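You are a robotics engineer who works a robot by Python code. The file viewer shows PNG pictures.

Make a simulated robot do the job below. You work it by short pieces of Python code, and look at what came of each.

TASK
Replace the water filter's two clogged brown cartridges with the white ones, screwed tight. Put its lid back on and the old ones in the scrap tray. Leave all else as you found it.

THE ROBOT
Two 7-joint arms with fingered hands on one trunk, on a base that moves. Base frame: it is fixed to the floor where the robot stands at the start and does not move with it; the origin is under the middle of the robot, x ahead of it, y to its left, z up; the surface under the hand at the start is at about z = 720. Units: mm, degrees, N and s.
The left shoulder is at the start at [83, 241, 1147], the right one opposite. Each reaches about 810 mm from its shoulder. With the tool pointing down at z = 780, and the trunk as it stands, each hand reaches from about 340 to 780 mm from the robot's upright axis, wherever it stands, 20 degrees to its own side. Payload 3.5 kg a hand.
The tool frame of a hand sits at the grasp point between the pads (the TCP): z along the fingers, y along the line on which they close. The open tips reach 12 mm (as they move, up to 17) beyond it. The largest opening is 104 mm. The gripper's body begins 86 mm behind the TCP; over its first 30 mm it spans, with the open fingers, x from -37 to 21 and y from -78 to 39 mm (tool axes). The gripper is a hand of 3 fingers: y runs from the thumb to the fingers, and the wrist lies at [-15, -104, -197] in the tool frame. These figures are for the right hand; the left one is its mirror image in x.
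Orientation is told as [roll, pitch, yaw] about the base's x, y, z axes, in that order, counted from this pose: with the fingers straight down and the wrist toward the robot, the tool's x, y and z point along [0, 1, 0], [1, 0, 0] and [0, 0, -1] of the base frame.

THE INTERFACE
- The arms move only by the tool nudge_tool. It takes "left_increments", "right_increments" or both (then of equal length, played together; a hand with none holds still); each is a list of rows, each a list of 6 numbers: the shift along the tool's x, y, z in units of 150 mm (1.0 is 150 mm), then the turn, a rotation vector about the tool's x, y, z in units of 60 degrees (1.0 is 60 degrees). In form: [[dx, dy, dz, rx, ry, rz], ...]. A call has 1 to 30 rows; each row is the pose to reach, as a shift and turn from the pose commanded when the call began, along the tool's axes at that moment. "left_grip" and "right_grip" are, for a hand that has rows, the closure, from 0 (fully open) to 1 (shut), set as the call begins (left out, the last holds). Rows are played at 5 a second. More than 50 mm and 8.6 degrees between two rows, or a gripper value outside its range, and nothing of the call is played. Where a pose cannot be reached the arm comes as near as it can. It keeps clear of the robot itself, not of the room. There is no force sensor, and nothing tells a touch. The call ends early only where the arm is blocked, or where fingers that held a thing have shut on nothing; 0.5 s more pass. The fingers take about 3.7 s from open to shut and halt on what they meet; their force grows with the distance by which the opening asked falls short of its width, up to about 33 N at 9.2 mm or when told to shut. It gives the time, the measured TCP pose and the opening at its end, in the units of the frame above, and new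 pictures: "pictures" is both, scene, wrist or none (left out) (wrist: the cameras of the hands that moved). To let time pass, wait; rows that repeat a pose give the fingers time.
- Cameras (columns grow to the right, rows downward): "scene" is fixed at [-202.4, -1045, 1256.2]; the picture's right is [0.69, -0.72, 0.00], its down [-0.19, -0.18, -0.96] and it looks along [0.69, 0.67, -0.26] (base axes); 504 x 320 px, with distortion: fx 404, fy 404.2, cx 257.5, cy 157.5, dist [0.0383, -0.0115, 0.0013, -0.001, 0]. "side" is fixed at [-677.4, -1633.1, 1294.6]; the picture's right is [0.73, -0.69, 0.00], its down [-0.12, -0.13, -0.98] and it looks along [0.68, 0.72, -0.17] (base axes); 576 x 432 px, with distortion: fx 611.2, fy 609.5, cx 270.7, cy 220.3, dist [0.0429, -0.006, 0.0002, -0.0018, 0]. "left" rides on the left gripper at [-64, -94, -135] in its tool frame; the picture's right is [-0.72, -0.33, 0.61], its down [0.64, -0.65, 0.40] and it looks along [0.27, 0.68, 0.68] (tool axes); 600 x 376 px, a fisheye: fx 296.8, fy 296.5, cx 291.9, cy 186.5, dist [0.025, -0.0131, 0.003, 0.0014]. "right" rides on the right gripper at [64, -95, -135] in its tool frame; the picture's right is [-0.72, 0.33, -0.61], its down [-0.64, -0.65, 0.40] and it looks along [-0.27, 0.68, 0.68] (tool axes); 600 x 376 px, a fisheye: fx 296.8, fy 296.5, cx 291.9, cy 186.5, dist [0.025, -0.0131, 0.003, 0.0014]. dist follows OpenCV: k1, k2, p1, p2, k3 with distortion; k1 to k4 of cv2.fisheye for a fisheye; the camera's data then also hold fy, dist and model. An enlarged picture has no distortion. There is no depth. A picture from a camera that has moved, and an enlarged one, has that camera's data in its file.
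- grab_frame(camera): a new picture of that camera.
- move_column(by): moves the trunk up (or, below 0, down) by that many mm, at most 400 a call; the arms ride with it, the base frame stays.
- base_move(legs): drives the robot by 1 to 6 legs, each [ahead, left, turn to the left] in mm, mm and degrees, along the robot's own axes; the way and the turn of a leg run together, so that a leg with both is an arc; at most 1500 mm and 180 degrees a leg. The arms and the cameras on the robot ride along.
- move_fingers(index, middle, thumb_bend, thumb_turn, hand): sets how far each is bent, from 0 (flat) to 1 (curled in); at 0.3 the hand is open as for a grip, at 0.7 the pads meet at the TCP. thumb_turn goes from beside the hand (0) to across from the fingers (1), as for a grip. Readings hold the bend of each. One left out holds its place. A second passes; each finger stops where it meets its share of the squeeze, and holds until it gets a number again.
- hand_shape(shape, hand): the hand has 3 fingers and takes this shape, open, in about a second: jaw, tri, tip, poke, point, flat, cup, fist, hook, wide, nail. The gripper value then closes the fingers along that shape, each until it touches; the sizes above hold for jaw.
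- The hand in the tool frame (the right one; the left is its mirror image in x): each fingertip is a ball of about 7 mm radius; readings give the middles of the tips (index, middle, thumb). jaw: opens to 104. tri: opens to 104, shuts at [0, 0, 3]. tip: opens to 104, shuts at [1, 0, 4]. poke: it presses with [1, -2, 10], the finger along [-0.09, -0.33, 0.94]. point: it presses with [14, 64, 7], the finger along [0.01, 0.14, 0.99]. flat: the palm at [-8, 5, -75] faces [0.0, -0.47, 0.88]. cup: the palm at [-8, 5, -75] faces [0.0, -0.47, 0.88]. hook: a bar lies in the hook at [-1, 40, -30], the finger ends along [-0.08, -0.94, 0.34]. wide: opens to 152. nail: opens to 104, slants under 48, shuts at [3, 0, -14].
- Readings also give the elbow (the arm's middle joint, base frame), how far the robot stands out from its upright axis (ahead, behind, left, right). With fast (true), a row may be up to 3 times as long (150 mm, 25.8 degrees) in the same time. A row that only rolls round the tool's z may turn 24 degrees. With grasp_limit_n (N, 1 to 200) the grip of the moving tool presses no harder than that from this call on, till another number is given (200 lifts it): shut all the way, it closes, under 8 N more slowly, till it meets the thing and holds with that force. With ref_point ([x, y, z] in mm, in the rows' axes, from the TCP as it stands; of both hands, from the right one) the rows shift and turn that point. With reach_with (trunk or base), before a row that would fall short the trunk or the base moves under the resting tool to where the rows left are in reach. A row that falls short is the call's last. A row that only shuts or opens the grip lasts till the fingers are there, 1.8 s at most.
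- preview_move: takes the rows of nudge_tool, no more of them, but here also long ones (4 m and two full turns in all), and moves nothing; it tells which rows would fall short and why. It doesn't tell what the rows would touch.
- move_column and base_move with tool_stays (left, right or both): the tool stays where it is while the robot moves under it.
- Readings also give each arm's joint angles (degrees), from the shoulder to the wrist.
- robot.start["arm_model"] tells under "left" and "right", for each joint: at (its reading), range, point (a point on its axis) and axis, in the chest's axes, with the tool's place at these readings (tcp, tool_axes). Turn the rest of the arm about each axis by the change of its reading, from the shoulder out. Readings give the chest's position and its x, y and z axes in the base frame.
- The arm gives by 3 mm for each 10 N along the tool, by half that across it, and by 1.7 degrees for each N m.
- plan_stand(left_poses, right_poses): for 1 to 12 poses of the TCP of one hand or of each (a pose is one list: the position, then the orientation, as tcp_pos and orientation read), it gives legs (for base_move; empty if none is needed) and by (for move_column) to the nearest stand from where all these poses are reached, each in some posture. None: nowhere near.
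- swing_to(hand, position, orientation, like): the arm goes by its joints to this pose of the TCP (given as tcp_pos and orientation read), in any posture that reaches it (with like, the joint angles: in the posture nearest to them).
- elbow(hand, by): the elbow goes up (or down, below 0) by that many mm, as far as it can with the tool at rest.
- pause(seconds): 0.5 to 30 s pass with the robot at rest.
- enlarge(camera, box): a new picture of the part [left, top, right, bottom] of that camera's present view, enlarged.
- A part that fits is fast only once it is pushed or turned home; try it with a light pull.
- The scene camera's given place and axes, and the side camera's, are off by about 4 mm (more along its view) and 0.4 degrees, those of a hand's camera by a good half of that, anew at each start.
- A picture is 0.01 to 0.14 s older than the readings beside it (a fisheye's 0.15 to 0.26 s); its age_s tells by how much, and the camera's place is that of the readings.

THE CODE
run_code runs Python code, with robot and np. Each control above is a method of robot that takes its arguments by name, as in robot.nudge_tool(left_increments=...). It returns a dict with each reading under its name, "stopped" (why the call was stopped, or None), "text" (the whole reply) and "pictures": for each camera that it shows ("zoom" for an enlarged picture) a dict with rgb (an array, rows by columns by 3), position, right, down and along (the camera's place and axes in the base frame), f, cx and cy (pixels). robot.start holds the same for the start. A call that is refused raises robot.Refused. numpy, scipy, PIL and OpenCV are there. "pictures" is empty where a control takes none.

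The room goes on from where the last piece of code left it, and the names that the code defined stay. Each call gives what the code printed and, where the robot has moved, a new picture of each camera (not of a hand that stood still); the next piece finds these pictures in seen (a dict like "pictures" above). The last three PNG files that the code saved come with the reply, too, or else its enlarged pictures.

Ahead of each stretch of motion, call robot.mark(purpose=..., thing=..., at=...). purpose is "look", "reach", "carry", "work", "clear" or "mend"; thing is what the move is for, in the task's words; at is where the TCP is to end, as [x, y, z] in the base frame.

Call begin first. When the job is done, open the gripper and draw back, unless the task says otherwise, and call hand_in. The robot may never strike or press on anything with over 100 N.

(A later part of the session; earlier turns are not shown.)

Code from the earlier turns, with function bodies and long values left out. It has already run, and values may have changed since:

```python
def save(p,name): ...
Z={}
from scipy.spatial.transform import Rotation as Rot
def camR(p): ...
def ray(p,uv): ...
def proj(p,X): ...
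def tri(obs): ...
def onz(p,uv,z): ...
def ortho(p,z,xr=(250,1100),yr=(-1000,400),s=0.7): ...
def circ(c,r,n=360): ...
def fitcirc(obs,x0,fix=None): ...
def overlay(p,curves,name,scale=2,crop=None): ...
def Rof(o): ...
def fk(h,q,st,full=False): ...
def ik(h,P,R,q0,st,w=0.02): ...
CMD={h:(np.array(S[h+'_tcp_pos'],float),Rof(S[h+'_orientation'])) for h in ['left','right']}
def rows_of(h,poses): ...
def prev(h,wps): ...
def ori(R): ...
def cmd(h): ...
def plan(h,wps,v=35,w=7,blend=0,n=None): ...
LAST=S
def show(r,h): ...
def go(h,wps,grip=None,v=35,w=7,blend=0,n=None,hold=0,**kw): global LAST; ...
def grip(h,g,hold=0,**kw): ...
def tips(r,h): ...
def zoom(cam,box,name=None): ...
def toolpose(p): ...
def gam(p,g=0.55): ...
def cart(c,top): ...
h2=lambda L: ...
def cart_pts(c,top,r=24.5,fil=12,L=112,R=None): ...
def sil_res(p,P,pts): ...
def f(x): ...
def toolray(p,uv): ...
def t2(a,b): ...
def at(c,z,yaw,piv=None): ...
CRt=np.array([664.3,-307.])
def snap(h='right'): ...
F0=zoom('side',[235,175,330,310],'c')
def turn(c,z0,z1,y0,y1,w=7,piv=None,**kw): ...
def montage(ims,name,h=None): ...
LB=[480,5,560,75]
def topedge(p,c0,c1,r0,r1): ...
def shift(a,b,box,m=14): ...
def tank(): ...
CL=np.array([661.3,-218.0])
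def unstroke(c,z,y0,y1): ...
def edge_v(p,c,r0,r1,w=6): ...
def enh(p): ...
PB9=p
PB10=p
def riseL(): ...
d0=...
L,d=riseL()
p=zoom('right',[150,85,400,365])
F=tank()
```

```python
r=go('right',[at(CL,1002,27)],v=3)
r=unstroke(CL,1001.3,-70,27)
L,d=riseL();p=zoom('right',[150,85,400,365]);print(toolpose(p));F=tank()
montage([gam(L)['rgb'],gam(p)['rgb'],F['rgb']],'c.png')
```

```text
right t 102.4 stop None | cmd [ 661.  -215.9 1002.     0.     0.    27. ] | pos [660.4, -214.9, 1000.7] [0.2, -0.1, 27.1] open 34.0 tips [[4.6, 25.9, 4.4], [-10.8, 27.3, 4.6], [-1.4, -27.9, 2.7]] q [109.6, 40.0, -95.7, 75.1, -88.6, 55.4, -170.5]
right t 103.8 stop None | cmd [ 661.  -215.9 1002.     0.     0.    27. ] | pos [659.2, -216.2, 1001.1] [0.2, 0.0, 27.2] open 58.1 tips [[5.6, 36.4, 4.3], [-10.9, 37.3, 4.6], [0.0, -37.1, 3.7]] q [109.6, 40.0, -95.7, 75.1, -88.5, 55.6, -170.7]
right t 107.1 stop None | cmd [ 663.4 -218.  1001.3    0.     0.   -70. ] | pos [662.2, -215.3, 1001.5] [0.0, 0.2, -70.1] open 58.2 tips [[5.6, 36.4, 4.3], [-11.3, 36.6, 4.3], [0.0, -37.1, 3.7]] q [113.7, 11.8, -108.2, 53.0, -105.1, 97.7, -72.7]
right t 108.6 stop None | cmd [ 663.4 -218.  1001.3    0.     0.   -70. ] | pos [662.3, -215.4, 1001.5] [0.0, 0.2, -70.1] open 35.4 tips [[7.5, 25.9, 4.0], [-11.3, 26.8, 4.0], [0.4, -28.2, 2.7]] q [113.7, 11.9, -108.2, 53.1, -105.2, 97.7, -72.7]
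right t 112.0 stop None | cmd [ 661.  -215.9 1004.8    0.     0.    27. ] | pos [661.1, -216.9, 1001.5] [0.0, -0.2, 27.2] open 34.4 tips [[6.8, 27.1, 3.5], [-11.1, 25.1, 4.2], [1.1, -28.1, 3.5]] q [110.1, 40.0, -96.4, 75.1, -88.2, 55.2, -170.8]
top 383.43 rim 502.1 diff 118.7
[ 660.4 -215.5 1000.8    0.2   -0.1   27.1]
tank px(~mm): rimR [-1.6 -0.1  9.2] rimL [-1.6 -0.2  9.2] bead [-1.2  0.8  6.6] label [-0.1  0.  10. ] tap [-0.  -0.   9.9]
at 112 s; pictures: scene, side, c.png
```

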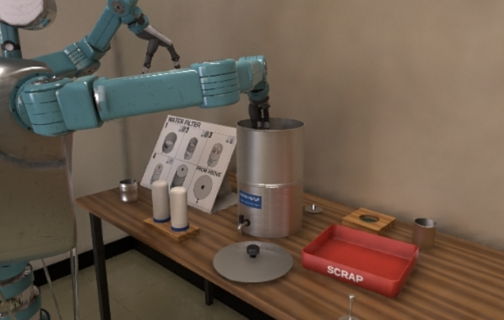

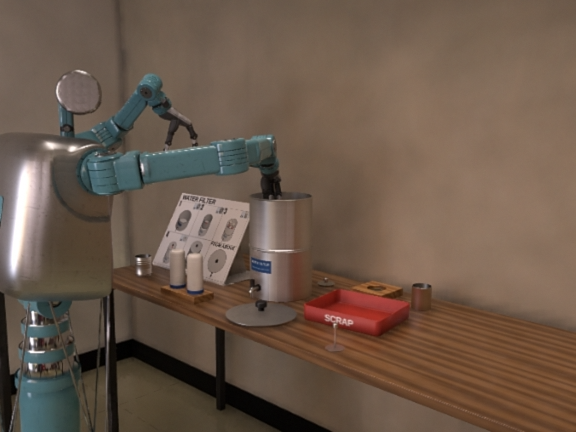

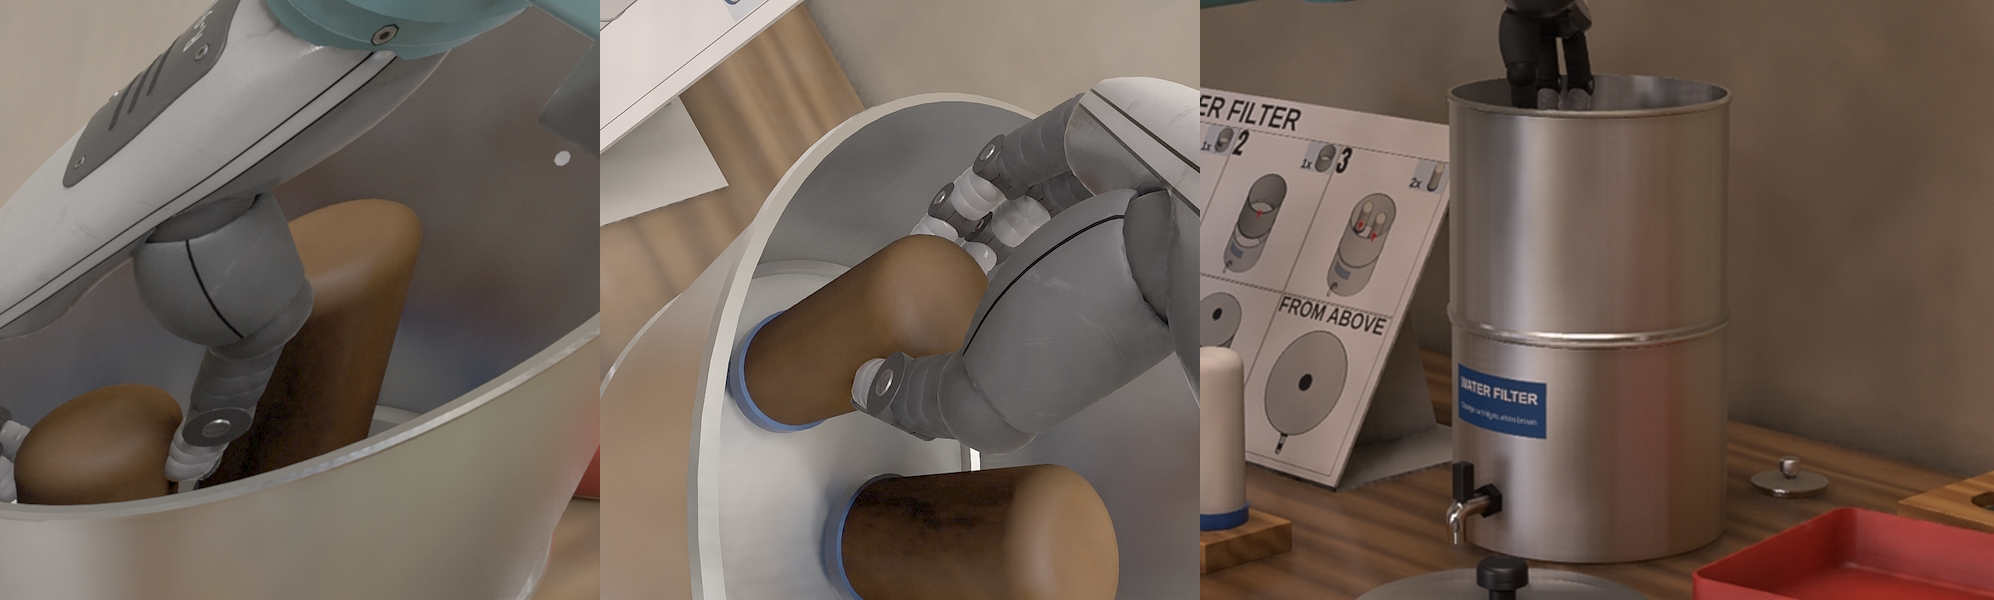

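```python
d0=d;nst=10
for z in (1002,1002.8):
    r=unstroke(CL,z,-70,27);nst+=1
    L,d=riseL();p=zoom('right',[150,85,400,365]);print(nst,toolpose(p));F=tank()
    if not 1.0<d-d0<2.7: break
    d0=d
montage([gam(L)['rgb'],gam(p)['rgb'],F['rgb']],'c.png')
```

```text
right t 113.1 stop None | cmd [ 661.  -215.9 1004.8    0.     0.    27. ] | pos [660.1, -214.0, 1004.3] [0.0, -0.3, 27.2] open 58.9 tips [[6.8, 37.2, 3.3], [-10.9, 36.5, 4.1], [-0.1, -40.1, 2.6]] q [110.3, 40.0, -96.3, 75.2, -88.2, 55.3, -170.5]
right t 116.3 stop None | cmd [ 663.4 -218.  1002.     0.     0.   -70. ] | pos [664.0, -216.1, 1001.0] [0.2, 0.0, -70.2] open 58.7 tips [[6.3, 36.3, 4.1], [-10.9, 36.5, 4.1], [-0.5, -38.3, 3.3]] q [113.2, 11.9, -107.8, 53.1, -105.9, 97.8, -72.4]
right t 117.9 stop None | cmd [ 663.4 -218.  1002.     0.     0.   -70. ] | pos [664.5, -216.4, 1000.8] [0.2, 0.1, -70.1] open 34.8 tips [[6.7, 27.0, 3.3], [-11.9, 25.3, 3.4], [1.0, -29.0, 2.6]] q [113.2, 12.0, -107.8, 53.2, -105.9, 97.7, -72.5]
right t 121.1 stop None | cmd [ 661.  -215.9 1005.5    0.     0.    27. ] | pos [662.4, -215.3, 1001.2] [0.2, 0.1, 27.1] open 34.7 tips [[7.0, 26.0, 4.5], [-11.9, 25.3, 3.4], [0.0, -28.9, 2.8]] q [110.6, 39.7, -97.4, 74.9, -87.6, 54.8, -170.6]
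top 381.49 rim 502.0 diff 120.5
11 [ 659.5 -214.4 1003.2    0.1   -0.    27. ]
tank px(~mm): rimR [-1.7 -0.1  9.2] rimL [-1.7 -0.2  9.2] bead [-1.3  0.8  7.3] label [-0.1  0.  10. ] tap [0.  0.  9.9]
right t 122.5 stop None | cmd [ 661.  -215.9 1005.5    0.     0.    27. ] | pos [659.6, -214.0, 1004.5] [0.1, 0.0, 27.1] open 58.3 tips [[6.8, 37.2, 4.0], [-10.4, 36.3, 4.5], [0.3, -38.4, 3.1]] q [110.8, 39.7, -97.4, 74.9, -87.6, 55.0, -170.5]
right t 125.7 stop None | cmd [ 663.4 -218.  1002.8    0.     0.   -70. ] | pos [663.6, -216.0, 1002.4] [0.2, 0.0, -70.0] open 58.2 tips [[6.8, 37.2, 4.0], [-10.4, 36.3, 4.5], [0.6, -37.4, 2.9]] q [113.7, 11.6, -109.2, 52.9, -104.5, 97.0, -72.5]
right t 127.2 stop None | cmd [ 663.4 -218.  1002.8    0.     0.   -70. ] | pos [663.9, -216.1, 1001.9] [0.1, 0.0, -69.9] open 36.9 tips [[5.8, 26.2, 4.3], [-11.4, 26.7, 3.5], [0.1, -28.1, 3.4]] q [113.7, 11.7, -109.2, 53.0, -104.5, 96.9, -72.6]
right t 130.3 stop None | cmd [ 661.  -215.9 1006.3    0.     0.    27. ] | pos [661.7, -215.1, 1005.2] [-0.1, -0.1, 27.1] open 35.7 tips [[5.8, 26.2, 4.3], [-11.4, 26.7, 3.5], [0.1, -28.1, 3.4]] q [110.4, 39.7, -97.2, 74.9, -88.0, 54.9, -170.5]
top 379.11 rim 501.8 diff 122.6
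12 [ 659.5 -213.3 1005.2   -0.    -0.2   27. ]
tank px(~mm): rimR [-1.7 -0.1  9.2] rimL [-1.7 -0.2  9.2] bead [-1.4  0.8  7.1] label [-0.1  0.  10. ] tap [0.  0.  9.9]
at 130 s; pictures: scene, right, side, c.png
```

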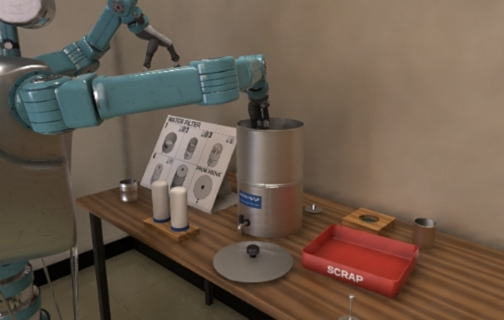

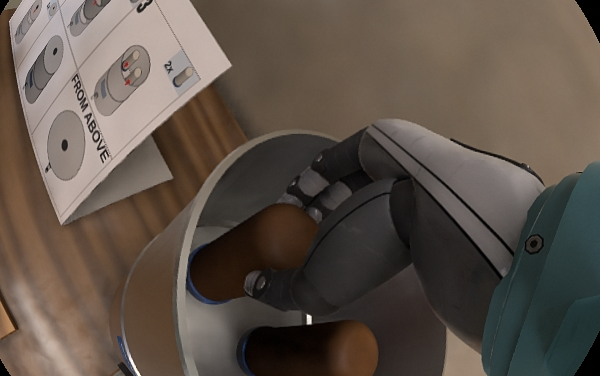

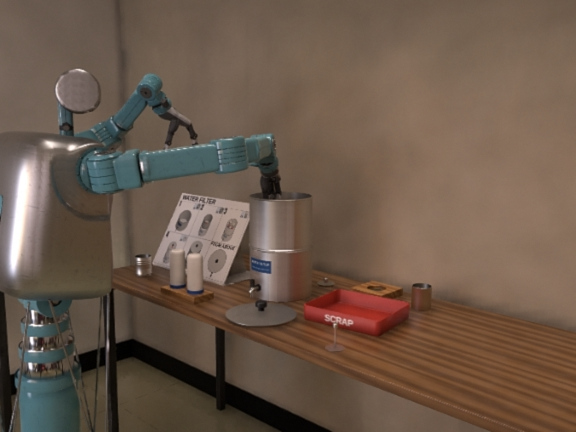

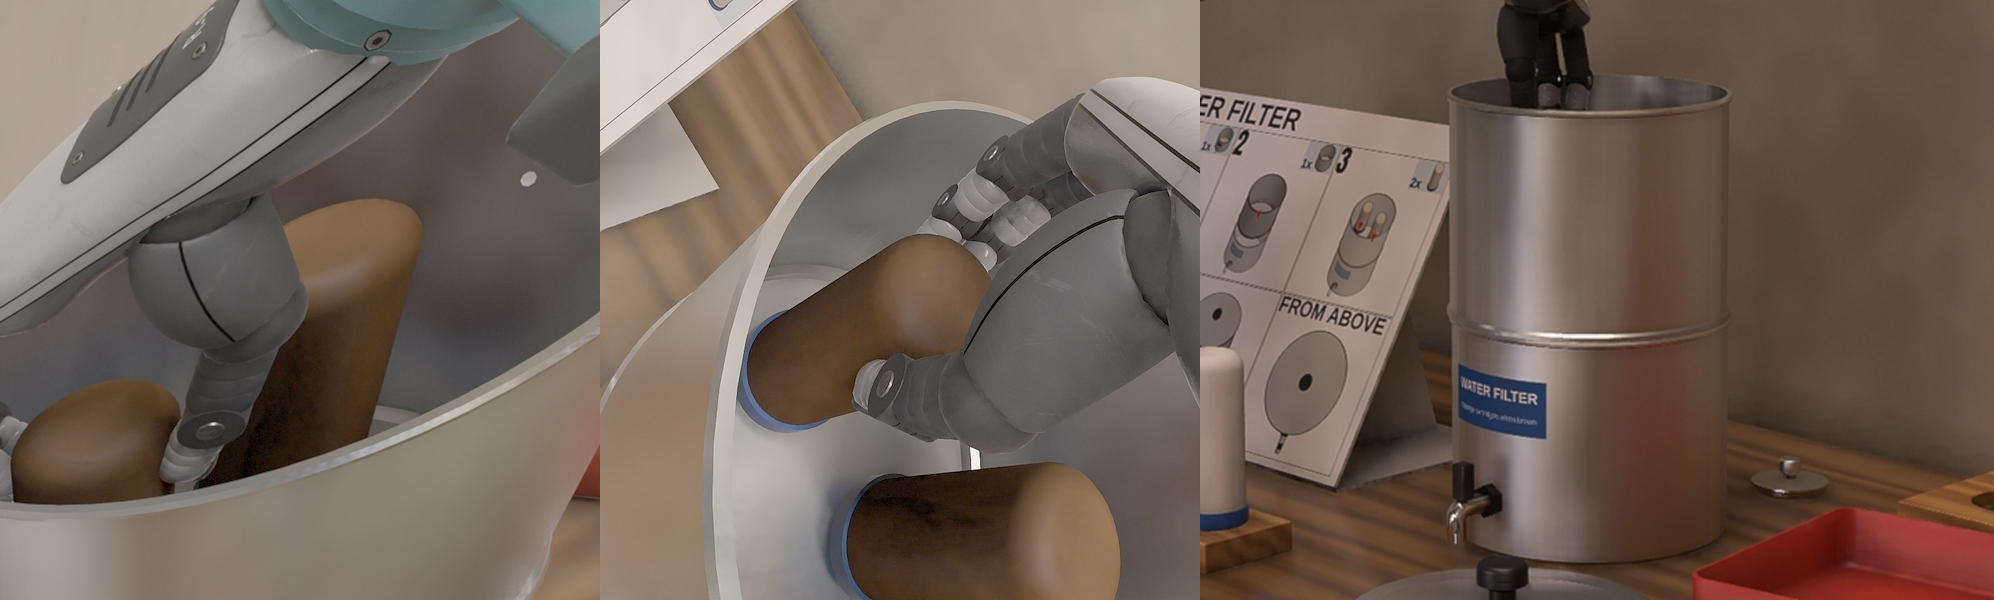

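```python
PFREE=p
def tank(pr=True):
    F=zoom('side',[235,175,330,310]);s=np.array([shift(F0,F,b)[:2] for b in [(360,58,395,90),(176,62,196,90),(186,262,256,322),(175,333,222,395)]])
    if pr: print('tank px(~mm) rimR,rimL,label,tap',*s)
    F['s']=s;return F
robot.mark(purpose='carry',thing='left brown cartridge',at=[640,-590,800])
r=go('right',[at(CL,1012,26)],v=3)
F=tank();assert F['s'][1,1]>-1 and r['right_tcp_pos'][2]>1008.5
r=go('right',[at(CL,1040,20),at(CL,1185,0)],v=25,blend=8)
PH1=snap();PH1z=zoom('right',[150,200,330,376],'a');print(toolpose(PH1))
zoom('side',[235,110,320,215],'b');zoom('left',[440,0,590,90],'c')
```

```text
right t 131.4 stop None | cmd [ 661.1 -215.9 1012.     0.     0.    26. ] | pos [659.8, -213.7, 1010.8] [0.1, 0.0, 26.2] open 35.7 tips [[5.8, 26.2, 4.3], [-11.4, 26.7, 3.5], [0.1, -28.1, 3.4]] q [112.6, 39.3, -99.6, 75.0, -86.7, 54.5, -169.2]
tank px(~mm) rimR,rimL,label,tap [-1.7 -0.1] [-1.5 -0.2] [-0.1  0. ] [0.  0.1]
right t 133.6 stop None | cmd [ 662. -216. 1185.    0.    0.    0.] | pos [661.1, -214.3, 1185.1] [0.3, 0.1, 0.2] open 35.6 tips [[5.8, 26.2, 4.3], [-11.4, 26.7, 3.5], [0.1, -28.1, 3.4]] q [130.4, 27.9, -98.2, 61.1, -89.5, 77.0, -146.4]
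[ 662.1 -213.4 1185.7    0.2   -0.1    0. ]
at 134 s; pictures: scene, right, side, a.png, b.png, c.png
```

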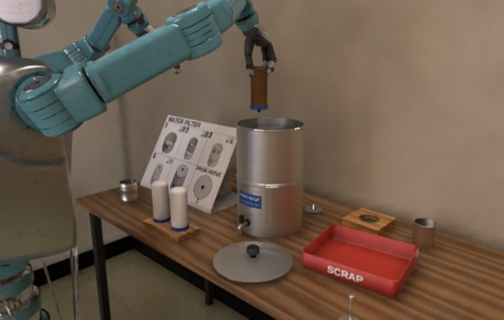

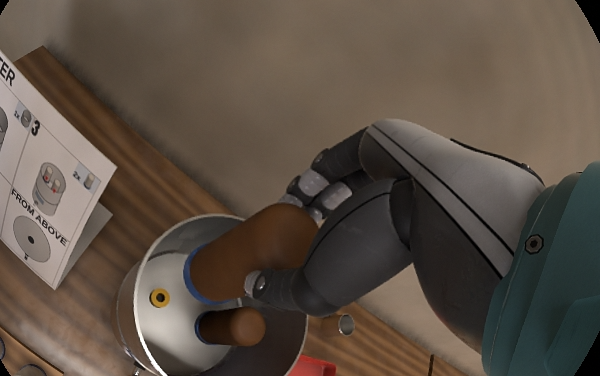

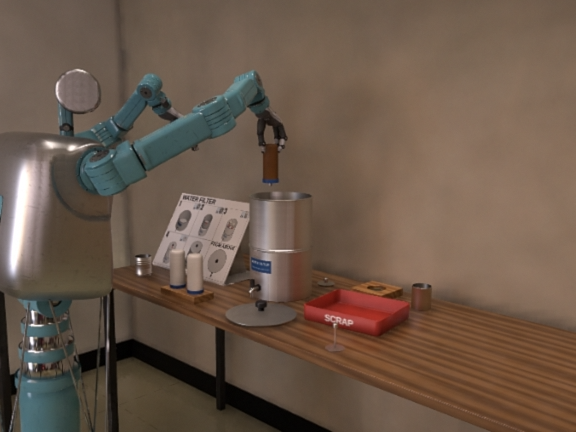

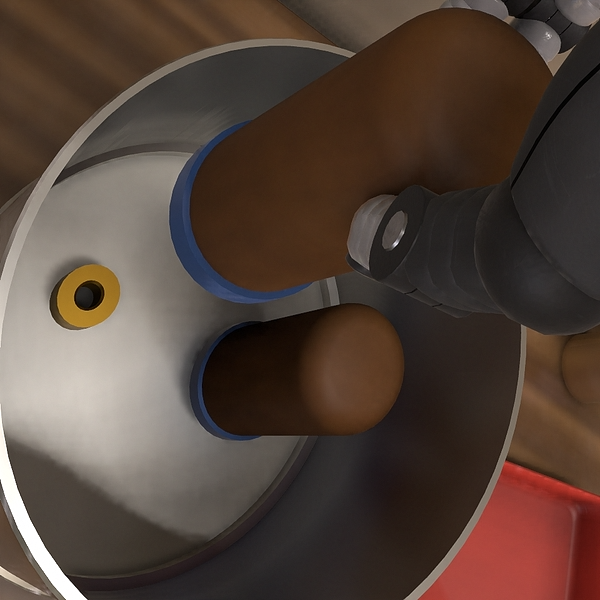

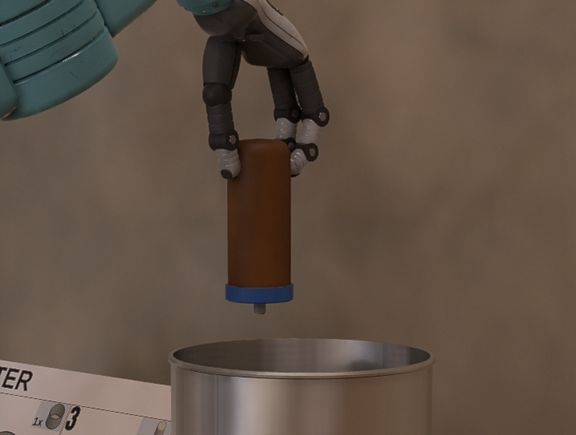

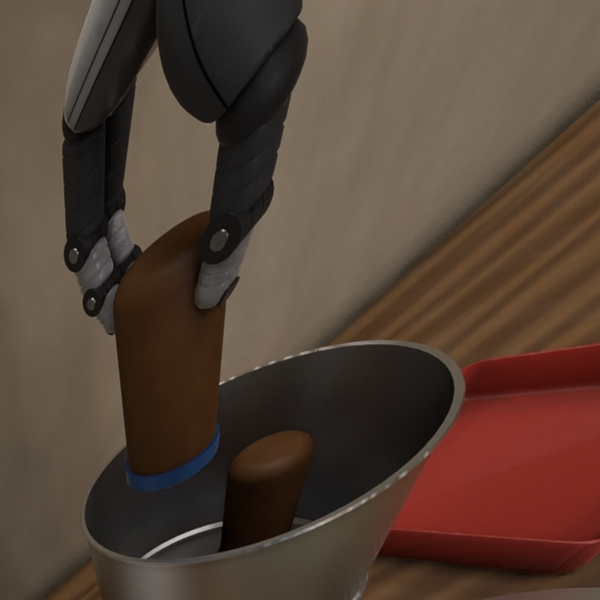

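```python
PS1=zoom('right',[140,278,182,318],'a')
PH1w=zoom('right',[150,85,400,365])
PH1side=Z['b'];PH1left=Z['c'];PH1scene=zoom('scene',[235,55,285,125])
print(robot.plan_stand(right_poses=[at(CL,1000,a) for a in (27,-90,-140,-180)]+[at(CRt,1000,a) for a in (-140,180,120,50)]+[[420,-40,853,0,0,0],[423,-127,853,0,0,0],[462,-388,760,0,0,0]])['text'])
print(robot.plan_stand(right_poses=[at(CL,1000,a) for a in (27,-90,-130)]+[at(CRt,1000,a) for a in (130,90,-10)]+[[420,-40,853,0,0,0],[423,-127,853,0,0,0],[462,-388,760,0,0,0]])['text'])
print(LAST['text'])
ps=robot.grab_frame(camera='side')['pictures']['side']
line=lambda a,b,n=40:np.linspace(a,b,n)
cs=[line([0,0,200],[0,0,1200]),line([350,-600,720],[350,400,720],60),circ([0,0,720],100,40),circ([0,0,720],200,60)]
overlay(ps,cs,'b.png',3,crop=(0,100,260,432))
p=zoom('left',[520,290,600,376],'c')
```

```text
legs: [[150.0, -75.0, 0.0], [0.0, 0.0, 30.0]]
by: 200.0
legs: [[150.0, -75.0, 0.0], [0.0, 0.0, 30.0]]
by: 200.0
time_s: 133.6
left_tcp_pos: [521.6, 72.2, 1180.4]
left_orientation: [0.0, -0.1, 0.0]
left_opening: 103.7
left_shape: jaw
left_bend: [0.3, 0.3, 0.3, 0.97]
left_fingertips: [[-5.9, 57.5, 2.5], [11.9, 58.7, 4.4], [0.0, -58.9, 1.9]]
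left_joint angles: [108.9, 17.3, -55.5, 95.4, 62.9, -115.1, 63.7]
left_elbow: [373.1, 307.8, 1210.8]
right_tcp_pos: [661.1, -214.3, 1185.1]
right_orientation: [0.3, 0.1, 0.2]
right_opening: 35.6
right_shape: jaw
right_bend: [0.55, 0.55, 0.55, 1.0]
right_fingertips: [[5.8, 26.2, 4.3], [-11.4, 26.7, 3.5], [0.1, -28.1, 3.4]]
right_joint angles: [130.4, 27.9, -98.2, 61.1, -89.5, 77.0, -146.4]
right_elbow: [325.1, -357.0, 1285.5]
right joints allow a turn about the tool's z of: [60.0, -20.0]
trunk travel left (down, up): [-245.0, 509.0]
robot x, y, heading: [-2.1, -1.2, 0.4]
stands out: [724.0, 240.0, 378.0, 425.0]
chest position: [62.5, 0.2, 1151.4]
chest axes: [[0.9845, 0.0, -0.1753], [0.0, 1.0, 0.0], [0.1753, 0.0, 0.9845]]
at 134 s; pictures: scene, side, a.png, b.png, c.png
```

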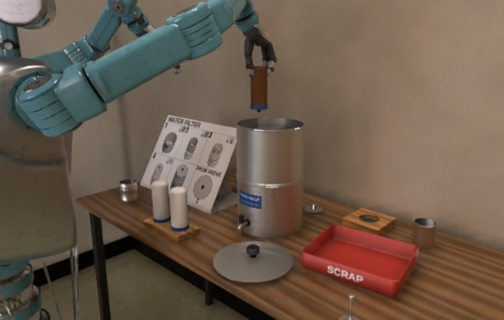

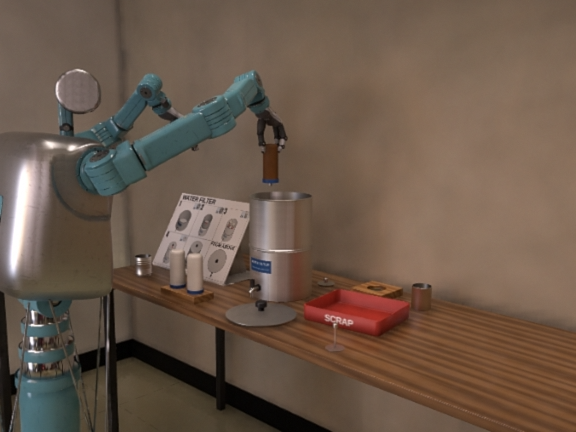

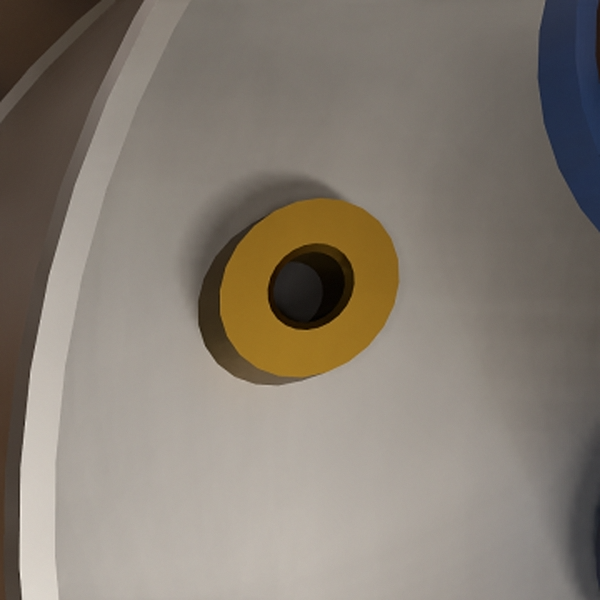

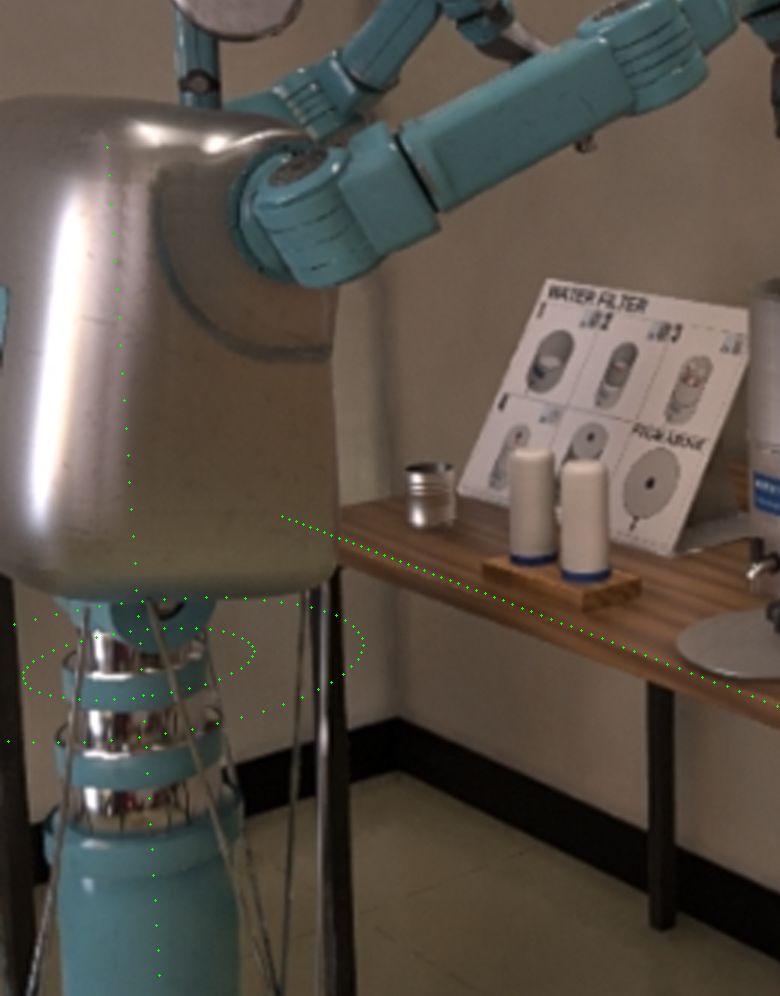

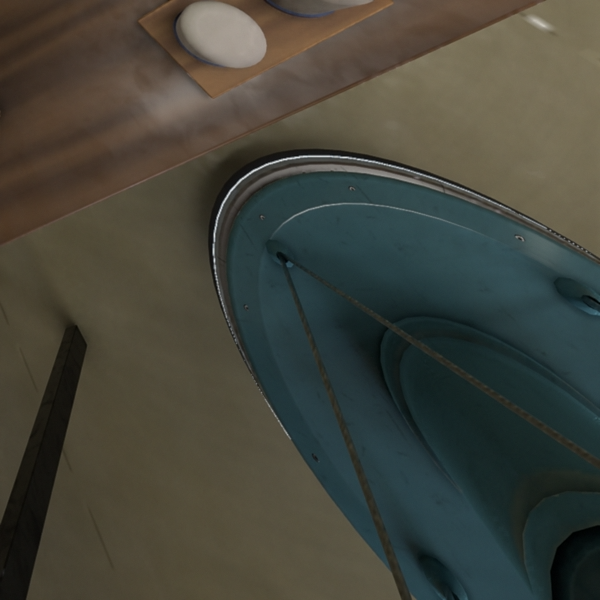

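```python
for z in (881,883,885): print(z,onz(PS1,(310,287),z))
print(fitcirc([(PS1,[(220,305),(240,238),(290,203),(335,199),(380,222),(399,270),(385,325),(340,367),(290,377),(243,355)])],[661,-218,883,15],{2:883})[0],
      fitcirc([(PS1,[(268,295),(280,260),(315,243),(345,255),(354,280),(340,313),(305,330),(278,318)])],[661,-218,883,7],{2:883})[0])
U=np.array([.987,.162]);V=np.array([.162,-.987])
T1=503*U+625*V
wp=[[625,-470,1180,0,0,-25],[T1[0],T1[1],900,66,0,-78],[T1[0],T1[1],800,70,0,-81]]
poses=plan('right',wp,v=35,w=7,blend=25);print(len(poses))
print(robot.preview_move(right_increments=rows_of('right',poses))['text'])
q=np.array(LAST['right_joint angles'])
for P,R in poses:
    q,e=ik('right',P,R,q,LAST);print(P,ori(R),q,round(e,1))
```

```text
881 [ 661.5 -218.3  881. ]
883 [ 661.  -217.9  883. ]
885 [ 660.6 -217.6  885. ]
[ 661.4 -218.   883.    14.1] [ 661.3 -218.   883.     6.8]
24
right hand would fall short: row 20, 21, 22, 23, 24 (row 20: joint 5 at its end (1 is at the shoulder); short by 12.0 mm and 3.0 degrees; another posture of the arm reaches the last pose; with reach_with the robot looks for a place from which the rows are in reach)
right fingertips at the last pose, as now bent (base frame): [[608.0, -560.0, 803.0], [602.0, -561.0, 787.0], [596.0, -506.0, 798.0]]
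[ 659.3 -234.5 1184.6] [ 0.   0.  -1.8] [ 130.8   30.   -98.8   61.9  -90.1   77.5 -146.1] 0.0
[ 654.4 -268.  1184. ] [ 0.   0.  -5.1] [ 131.6   33.8  -99.7   63.8  -91.1   78.2 -145.2] 0.0
[ 649.5 -301.6 1183.3] [ 0.   0.  -8.4] [ 132.3   37.3 -100.6   64.8  -92.1   78.8 -144.8] 0.0
[ 644.6 -335.1 1182.7] [  0.    0.  -11.7] [ 132.9   40.4 -101.4   65.   -93.1   79.4 -144.8] 0.0
[ 639.8 -368.7 1182. ] [  0.   0. -15.] [ 133.5   43.2 -102.2   64.4  -94.2   79.9 -145.2] 0.0
[ 634.9 -402.2 1181.3] [  0.   -0.  -18.3] [ 134.    45.5 -102.9   63.   -95.2   80.3 -146.1] 0.0
[ 630.1 -435.  1180.1] [  0.1   0.  -21.7] [ 134.3   47.5 -103.6   61.   -96.1   80.5 -147. ] 0.0
[ 625.9 -461.3 1173.8] [  1.5   0.  -25.2] [ 134.1   49.8 -104.    60.2  -96.8   79.8 -146.2] 0.0
[ 622.9 -474.2 1157.3] [  5.3   0.  -29.2] [ 133.1   53.6 -104.1   63.3  -97.3   77.6 -141. ] 0.0
[ 620.7 -480.3 1135.6] [ 10.5   0.  -33.4] [ 131.5   58.3 -104.2   68.6  -98.    74.2 -133.6] 0.0
[ 618.5 -485.6 1113.2] [ 15.8  -0.  -37.7] [ 129.7   63.1 -104.5   74.   -99.4   70.  -125.7] 0.0
[ 616.3 -490.8 1090.7] [ 21.    0.  -41.9] [ 127.6   67.6 -105.    79.2 -101.7   65.2 -117.6] 0.0
[ 614.1 -496.1 1068.3] [ 26.3   0.  -46.1] [ 125.3   71.8 -105.8   84.  -104.9   59.8 -108.9] 0.0
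[ 611.9 -501.3 1045.9] [ 31.6   0.  -50.4] [ 122.5   75.7 -106.9   88.5 -109.7   54.1  -99.4] 0.0
[ 609.7 -506.6 1023.4] [ 36.9   0.  -54.6] [ 119.3   78.9 -108.2   92.3 -116.3   48.2  -88.2] 0.0
[ 607.6 -511.8 1001. ] [ 42.2   0.  -58.9] [ 115.5   81.4 -109.5   95.5 -125.8   42.6  -74.5] 0.0
[ 605.4 -517.   978.5] [ 47.5   0.  -63.1] [ 110.7   82.8 -110.6   97.8 -138.8   38.2  -57.4] 0.0
[ 603.2 -522.3  956.1] [ 52.8   0.  -67.4] [ 104.7   83.1 -111.    99.1 -155.2   36.2  -36.8] 0.0
[ 601.  -527.5  933.6] [ 58.    0.  -71.6] [  19.5   71.7  -16.6   99.2 -164.    41.7  -45.9] 0.3
[ 599.  -532.2  910. ] [ 62.9   0.  -75.5] [  23.5   18.6   30.3   97.2 -164.    49.4 -112.5] 3.7
[ 598.  -534.8  881.8] [ 66.2   0.  -78.2] [  38.    -3.3   54.    94.3 -164.    46.9 -146.5] 0.6
[ 597.7 -535.4  849.1] [ 68.    0.  -79.5] [  35.4   -3.7   54.3   89.3 -159.4   38.9 -148.7] 0.0
[ 597.7 -535.4  815.3] [ 69.4   0.  -80.5] [  32.6   -2.7   53.    83.  -153.    30.7 -151.6] 0.0
[ 597.7 -535.4  800. ] [ 70.   0. -81.] [  31.2   -1.8   51.8   79.6 -149.3   26.7 -153.1] 0.0
at 134 s; pictures: scene, side
```

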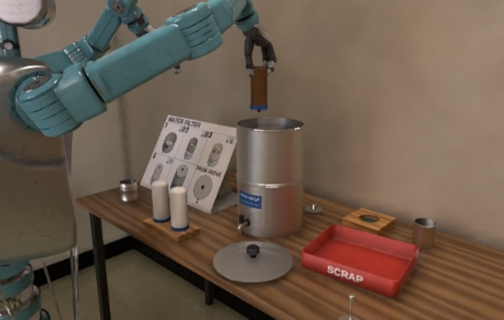

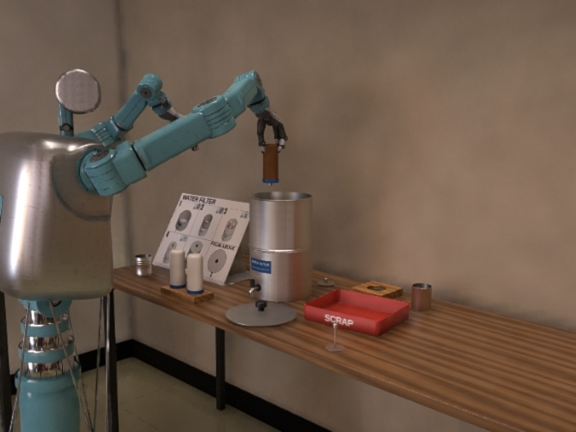

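```python
def xf(w,st):
    bx,by,hd,dz=st;Rz=Rot.from_euler('z',-hd,degrees=True).as_matrix()
    p=Rz@(np.array(w[:3])-[bx,by,dz]);return list(p)+[w[3],w[4],w[5]-hd]
def pv(wps,st=(0,0,0,0)):
    W=[xf(w,st) for w in wps]
    try: return robot.preview_move(right_increments=rows_of('right',[(w[:3],Rof(w[3:])) for w in W]))['text'].split('\n')[0][:170]
    except robot.Refused as e: return 'REFUSED '+str(e)
aR=[0,-45,-90,-135,-160,-180,-200,-225,-250,-270,-280,-290,-300,-310,-320]
aL=[0,30,40,45,0,-45,-90,-120,-140,-160,-175,-190]
for st in [(150,-75,30,200),(150,-150,30,150),(150,-200,30,100),(140,-150,25,200),(150,-150,20,150),(150,-150,30,80)]:
    print(st);print('  R',pv([at(CRt,1000,a) for a in aR],st));print('  L',pv([at(CL,1000,a) for a in aL],st))
```

```text
(150, -75, 30, 200)
  R right hand would fall short: row 5, 6, 7, 8 (row 5: joint 5, 7 at its end (1 is at the shoulder); short by 2.0 mm and 55.0 degrees; another posture of the arm reaches the
  L right hand would fall short: row 10, 11, 12 (row 10: joint 7 at its end (1 is at the shoulder); short by 0.0 mm and 141.0 degrees; another posture of the arm reaches the 
(150, -150, 30, 150)
  R right hand would fall short: row 5, 6, 7, 8 (row 5: joint 7 at its end (1 is at the shoulder); short by 0.0 mm and 145.0 degrees; another posture of the arm reaches the l
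  L right hand would fall short: row 10, 11, 12 (row 10: joint 7 at its end (1 is at the shoulder); short by 0.0 mm and 134.0 degrees; another posture of the arm reaches the 
(150, -200, 30, 100)
  R right hand would fall short: row 1, 2, 5, 6, 7, 8 (row 1: joint 4 at its end (1 is at the shoulder); short by 13.0 mm and 1.0 degrees; another posture of the arm reaches 
  L right hand would fall short: row 10, 11, 12 (row 10: joint 3, 7 at its end (1 is at the shoulder); short by 1.0 mm and 127.0 degrees; another posture of the arm reaches t
(140, -150, 25, 200)
  R right hand would fall short: row 5, 6, 7, 8 (row 5: joint 7 at its end (1 is at the shoulder); short by 1.0 mm and 144.0 degrees; another posture of the arm reaches the l
  L right hand would fall short: row 10, 11, 12 (row 10: joint 3, 7 at its end (1 is at the shoulder); short by 2.0 mm and 128.0 degrees; another posture of the arm reaches t
(150, -150, 20, 150)
  R right hand would fall short: row 6, 7, 8, 9, 10, 11, 12, 13 (row 6: joint 3, 7 at its end (1 is at the shoulder); short by 1.0 mm and 125.0 degrees; another posture of th
  L right hand would fall short: row 11, 12 (row 11: joint 3, 7 at its end (1 is at the shoulder); short by 1.0 mm and 114.0 degrees; another posture of the arm reaches the l
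(150, -150, 30, 80)
  R right hand would fall short: row 1, 2, 5, 6, 7, 8 (row 1: joint 4 at its end (1 is at the shoulder); short by 37.0 mm and 3.0 degrees; another posture of the arm reaches 
  L right hand would fall short: row 2, 5, 10, 11, 12 (row 2: joint 4 at its end (1 is at the shoulder); short by 3.0 mm and 30.0 degrees; another posture of the arm reaches
at 134 s; pictures: scene, side
```

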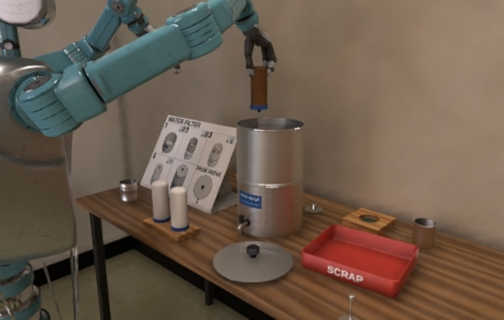

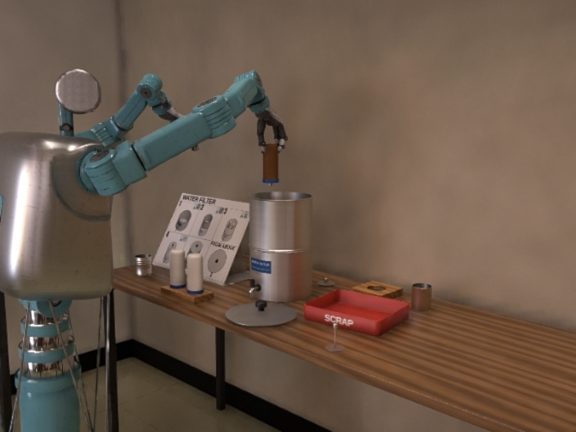

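```python
def rows_of(h,poses):
    p0,r0=CMD[h];out=[];pr=np.zeros(3)
    for p,r in poses:
        v=np.degrees(Rot.from_matrix(r0.T@r).as_rotvec());n=np.linalg.norm(v)
        if n>1e-6: v=min([v+k*360*v/n for k in (-1,0,1)],key=lambda x:np.linalg.norm(x-pr))
        pr=v;out.append(list(map(float,np.r_[r0.T@(np.array(p)-p0)/150,v/60])))
    return out
for st in [(150,-75,30,200),(150,-150,30,150),(150,-200,30,100),(140,-150,25,200),(150,-150,20,150),(150,-200,25,200)]:
    print(st);print('  R',pv([at(CRt,1000,a) for a in aR],st));print('  L',pv([at(CL,1000,a) for a in aL],st))
```

```text
(150, -75, 30, 200)
  R every row is in reach
  L every row is in reach
(150, -150, 30, 150)
  R every row is in reach
  L every row is in reach
(150, -200, 30, 100)
  R right hand would fall short: row 1, 2, 13, 14, 15 (row 1: joint 4 at its end (1 is at the shoulder); short by 13.0 mm and 1.0 degrees; another posture of the arm reaches 
  L every row is in reach
(140, -150, 25, 200)
  R every row is in reach
  L every row is in reach
(150, -150, 20, 150)
  R every row is in reach
  L every row is in reach
(150, -200, 25, 200)
  R right hand would fall short: row 13 (row 13: joint 7 at its end (1 is at the shoulder); short by 0.0 mm and 9.0 degrees; another posture of the arm reaches the last pose;
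  L every row is in reach
at 134 s; pictures: scene, side
```

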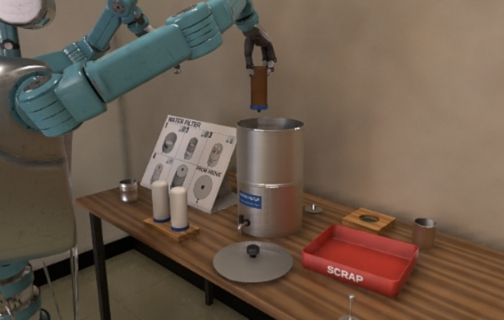

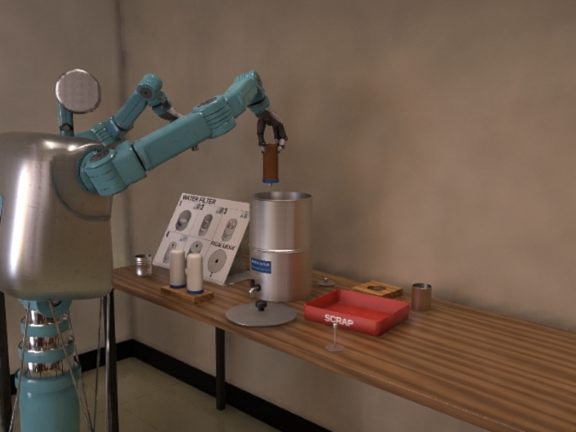

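```python
def lay(ps,tau=70,c=(643,-591)):
    d=np.array([np.cos(np.radians(ps)),np.sin(np.radians(ps))]);T=np.array(c)-45*d
    z=723+109.5*np.cos(np.radians(tau))+28*np.sin(np.radians(tau))
    return [[625,-470,1180,0,0,(ps-90)/3],[T[0],T[1],1000,tau/2,0,ps-90],[T[0],T[1],z+60,tau,0,ps-90],[T[0],T[1],z,tau,0,ps-90]]
for st in [(0,0,0,0),(150,-150,20,150),(150,-200,15,150)]:
    print(st)
    for ps in (9,30,50,75,99): print('  lay',ps,pv(lay(ps),st))
    print('  thumbup -81',pv([[625,-470,1180,0,0,-90],[620,-520,1050,0,0,-180],[630,-560,900,0,35,-250],[630,-560,790,0,70,-261]],st))
    print('  thumbup 9',pv([[625,-470,1180,0,0,-90],[620,-520,1050,0,20,-150],[600,-560,900,0,50,-171],[600,-560,800,0,62,-171]],st))
    if st[0]:
        for y in (0,30,60): print('  white A',y,pv([[500,-200,1150,0,0,y/2],[420,-40,950,0,0,y],[420,-40,852,0,0,y],[420,-40,950,0,0,y],[560,-150,1175,0,0,45]],st))
        print('  lid',pv([[500,-380,1100,0,0,0],[462,-388,760,0,0,0]],st))
        print('  R',pv([at(CRt,1000,a) for a in aR],st));print('  L',pv([at(CL,1000,a) for a in aL],st))
        print('  R out',pv([at(CRt,1000,a) for a in (0,-90,-135)]+[at(CRt,1060,-135),at(CRt,1175,-60)],st))
```

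```text
(0, 0, 0, 0)
  lay 9 right hand would fall short: row 3, 4 (row 3: joint 5 at its end (1 is at the shoulder); short by 72.0 mm and 17.0 degrees; another posture of the arm reaches the last po
  lay 30 every row is in reach
  lay 50 right hand would fall short: row 3, 4 (row 3: joint 7 at its end (1 is at the shoulder); short by 99.0 mm and 23.0 degrees; the last pose is in reach with the trunk moved
  lay 75 right hand would fall short: row 1, 2, 3, 4 (row 1: joint 7 at its end (1 is at the shoulder); short by 7.0 mm and 0.0 degrees; no clear posture reaches the last pose fro
  lay 99 right hand would fall short: row 1, 2, 3, 4 (row 1: joint 7 at its end (1 is at the shoulder); short by 61.0 mm and 0.0 degrees; no clear posture reaches the last pose fr
  thumbup -81 right hand would fall short: row 1, 2, 3, 4 (row 1: the arm is stretched; short by 7.0 mm and 2.0 degrees; the last pose is in reach with the trunk moved by -100.0 mm; wi
  thumbup 9 right hand would fall short: row 1, 2, 3 (row 1: the arm is stretched; short by 7.0 mm and 2.0 degrees; another posture of the arm reaches the last pose; with reach_with 
(150, -150, 20, 150)
  lay 9 right hand would fall short: row 2, 3, 4 (row 2: joint 4 at its end (1 is at the shoulder); short by 201.0 mm and 58.0 degrees; another posture of the arm reaches the las
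  lay 30 right hand would fall short: row 3, 4 (row 3: joint 2, 5 at its end (1 is at the shoulder); short by 122.0 mm and 30.0 degrees; another posture of the arm reaches the las
  lay 50 right hand would fall short: row 4 (row 4: the arm is stretched; short by 8.0 mm and 0.0 degrees; the last pose is in reach with the trunk moved by -100.0 mm; with reach_
  lay 75 right hand would fall short: row 2, 3, 4 (row 2: joint 7 at its end (1 is at the shoulder); short by 43.0 mm and 7.0 degrees; the last pose is in reach with the trunk mov
  lay 99 right hand would fall short: row 2, 3, 4 (row 2: joint 7 at its end (1 is at the shoulder); short by 134.0 mm and 19.0 degrees; no clear posture reaches the last pose fro
  thumbup -81 right hand would fall short: row 1, 2 (row 1: joint 3, 6 at its end (1 is at the shoulder); short by 38.0 mm and 9.0 degrees; another posture of the arm reaches the last 
  thumbup 9 right hand would fall short: row 1, 2, 3, 4 (row 1: joint 3, 6 at its end (1 is at the shoulder); short by 38.0 mm and 9.0 degrees; another posture of the arm reaches the
  white A 0 right hand would fall short: row 1, 2, 3, 4, 5 (row 1: joint 4 at its end (1 is at the shoulder); short by 92.0 mm and 4.0 degrees; the last pose is in reach with the tru
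  white A 30 right hand would fall short: row 1, 2, 3, 4, 5 (row 1: joint 4 at its end (1 is at the shoulder); short by 99.0 mm and 2.0 degrees; the last pose is in reach with the tru
  white A 60 right hand would fall short: row 1, 2, 3, 4, 5 (row 1: joint 4 at its end (1 is at the shoulder); short by 99.0 mm and 2.0 degrees; the last pose is in reach with the tru
  lid right hand would fall short: row 1, 2 (row 1: joint 4 at its end (1 is at the shoulder); short by 182.0 mm and 7.0 degrees; another posture of the arm reaches the last po
  R every row is in reach
  L every row is in reach
  R out every row is in reach
(150, -200, 15, 150)
  lay 9 right hand would fall short: row 2, 3, 4 (row 2: joint 4 at its end (1 is at the shoulder); short by 204.0 mm and 59.0 degrees; another posture of the arm reaches the las
  lay 30 right hand would fall short: row 2, 3, 4 (row 2: joint 4 at its end (1 is at the shoulder); short by 209.0 mm and 48.0 degrees; another posture of the arm reaches the las
  lay 50 right hand would fall short: row 3, 4 (row 3: joint 2, 3, 7 at its end (1 is at the shoulder); short by 70.0 mm and 17.0 degrees; another posture of the arm reaches the l
  lay 75 right hand would fall short: row 3, 4 (row 3: joint 7 at its end (1 is at the shoulder); short by 143.0 mm and 33.0 degrees; the last pose is in reach with the trunk move
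  lay 99 right hand would fall short: row 2, 3, 4 (row 2: joint 7 at its end (1 is at the shoulder); short by 87.0 mm and 13.0 degrees; the last pose is in reach with the trunk mo
  thumbup -81 every row is in reach
  thumbup 9 right hand would fall short: row 4 (row 4: joint 5 at its end (1 is at the shoulder); short by 38.0 mm and 7.0 degrees; another posture of the arm reaches the last pose; 
  white A 0 right hand would fall short: row 1, 2, 3, 4, 5 (row 1: joint 4 at its end (1 is at the shoulder); short by 20.0 mm and 1.0 degrees; another posture of the arm reaches the
  white A 30 right hand would fall short: row 1, 2, 3, 4, 5 (row 1: joint 4 at its end (1 is at the shoulder); short by 48.0 mm and 0.0 degrees; another posture of the arm reaches the
  white A 60 right hand would fall short: row 1, 2, 3, 4, 5 (row 1: joint 4 at its end (1 is at the shoulder); short by 56.0 mm and 2.0 degrees; another posture of the arm reaches the
  lid right hand would fall short: row 1, 2 (row 1: joint 4 at its end (1 is at the shoulder); short by 144.0 mm and 5.0 degrees; another posture of the arm reaches the last po
  R every row is in reach
  L every row is in reach
  R out every row is in reach
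at 134 s; pictures: scene, side
```

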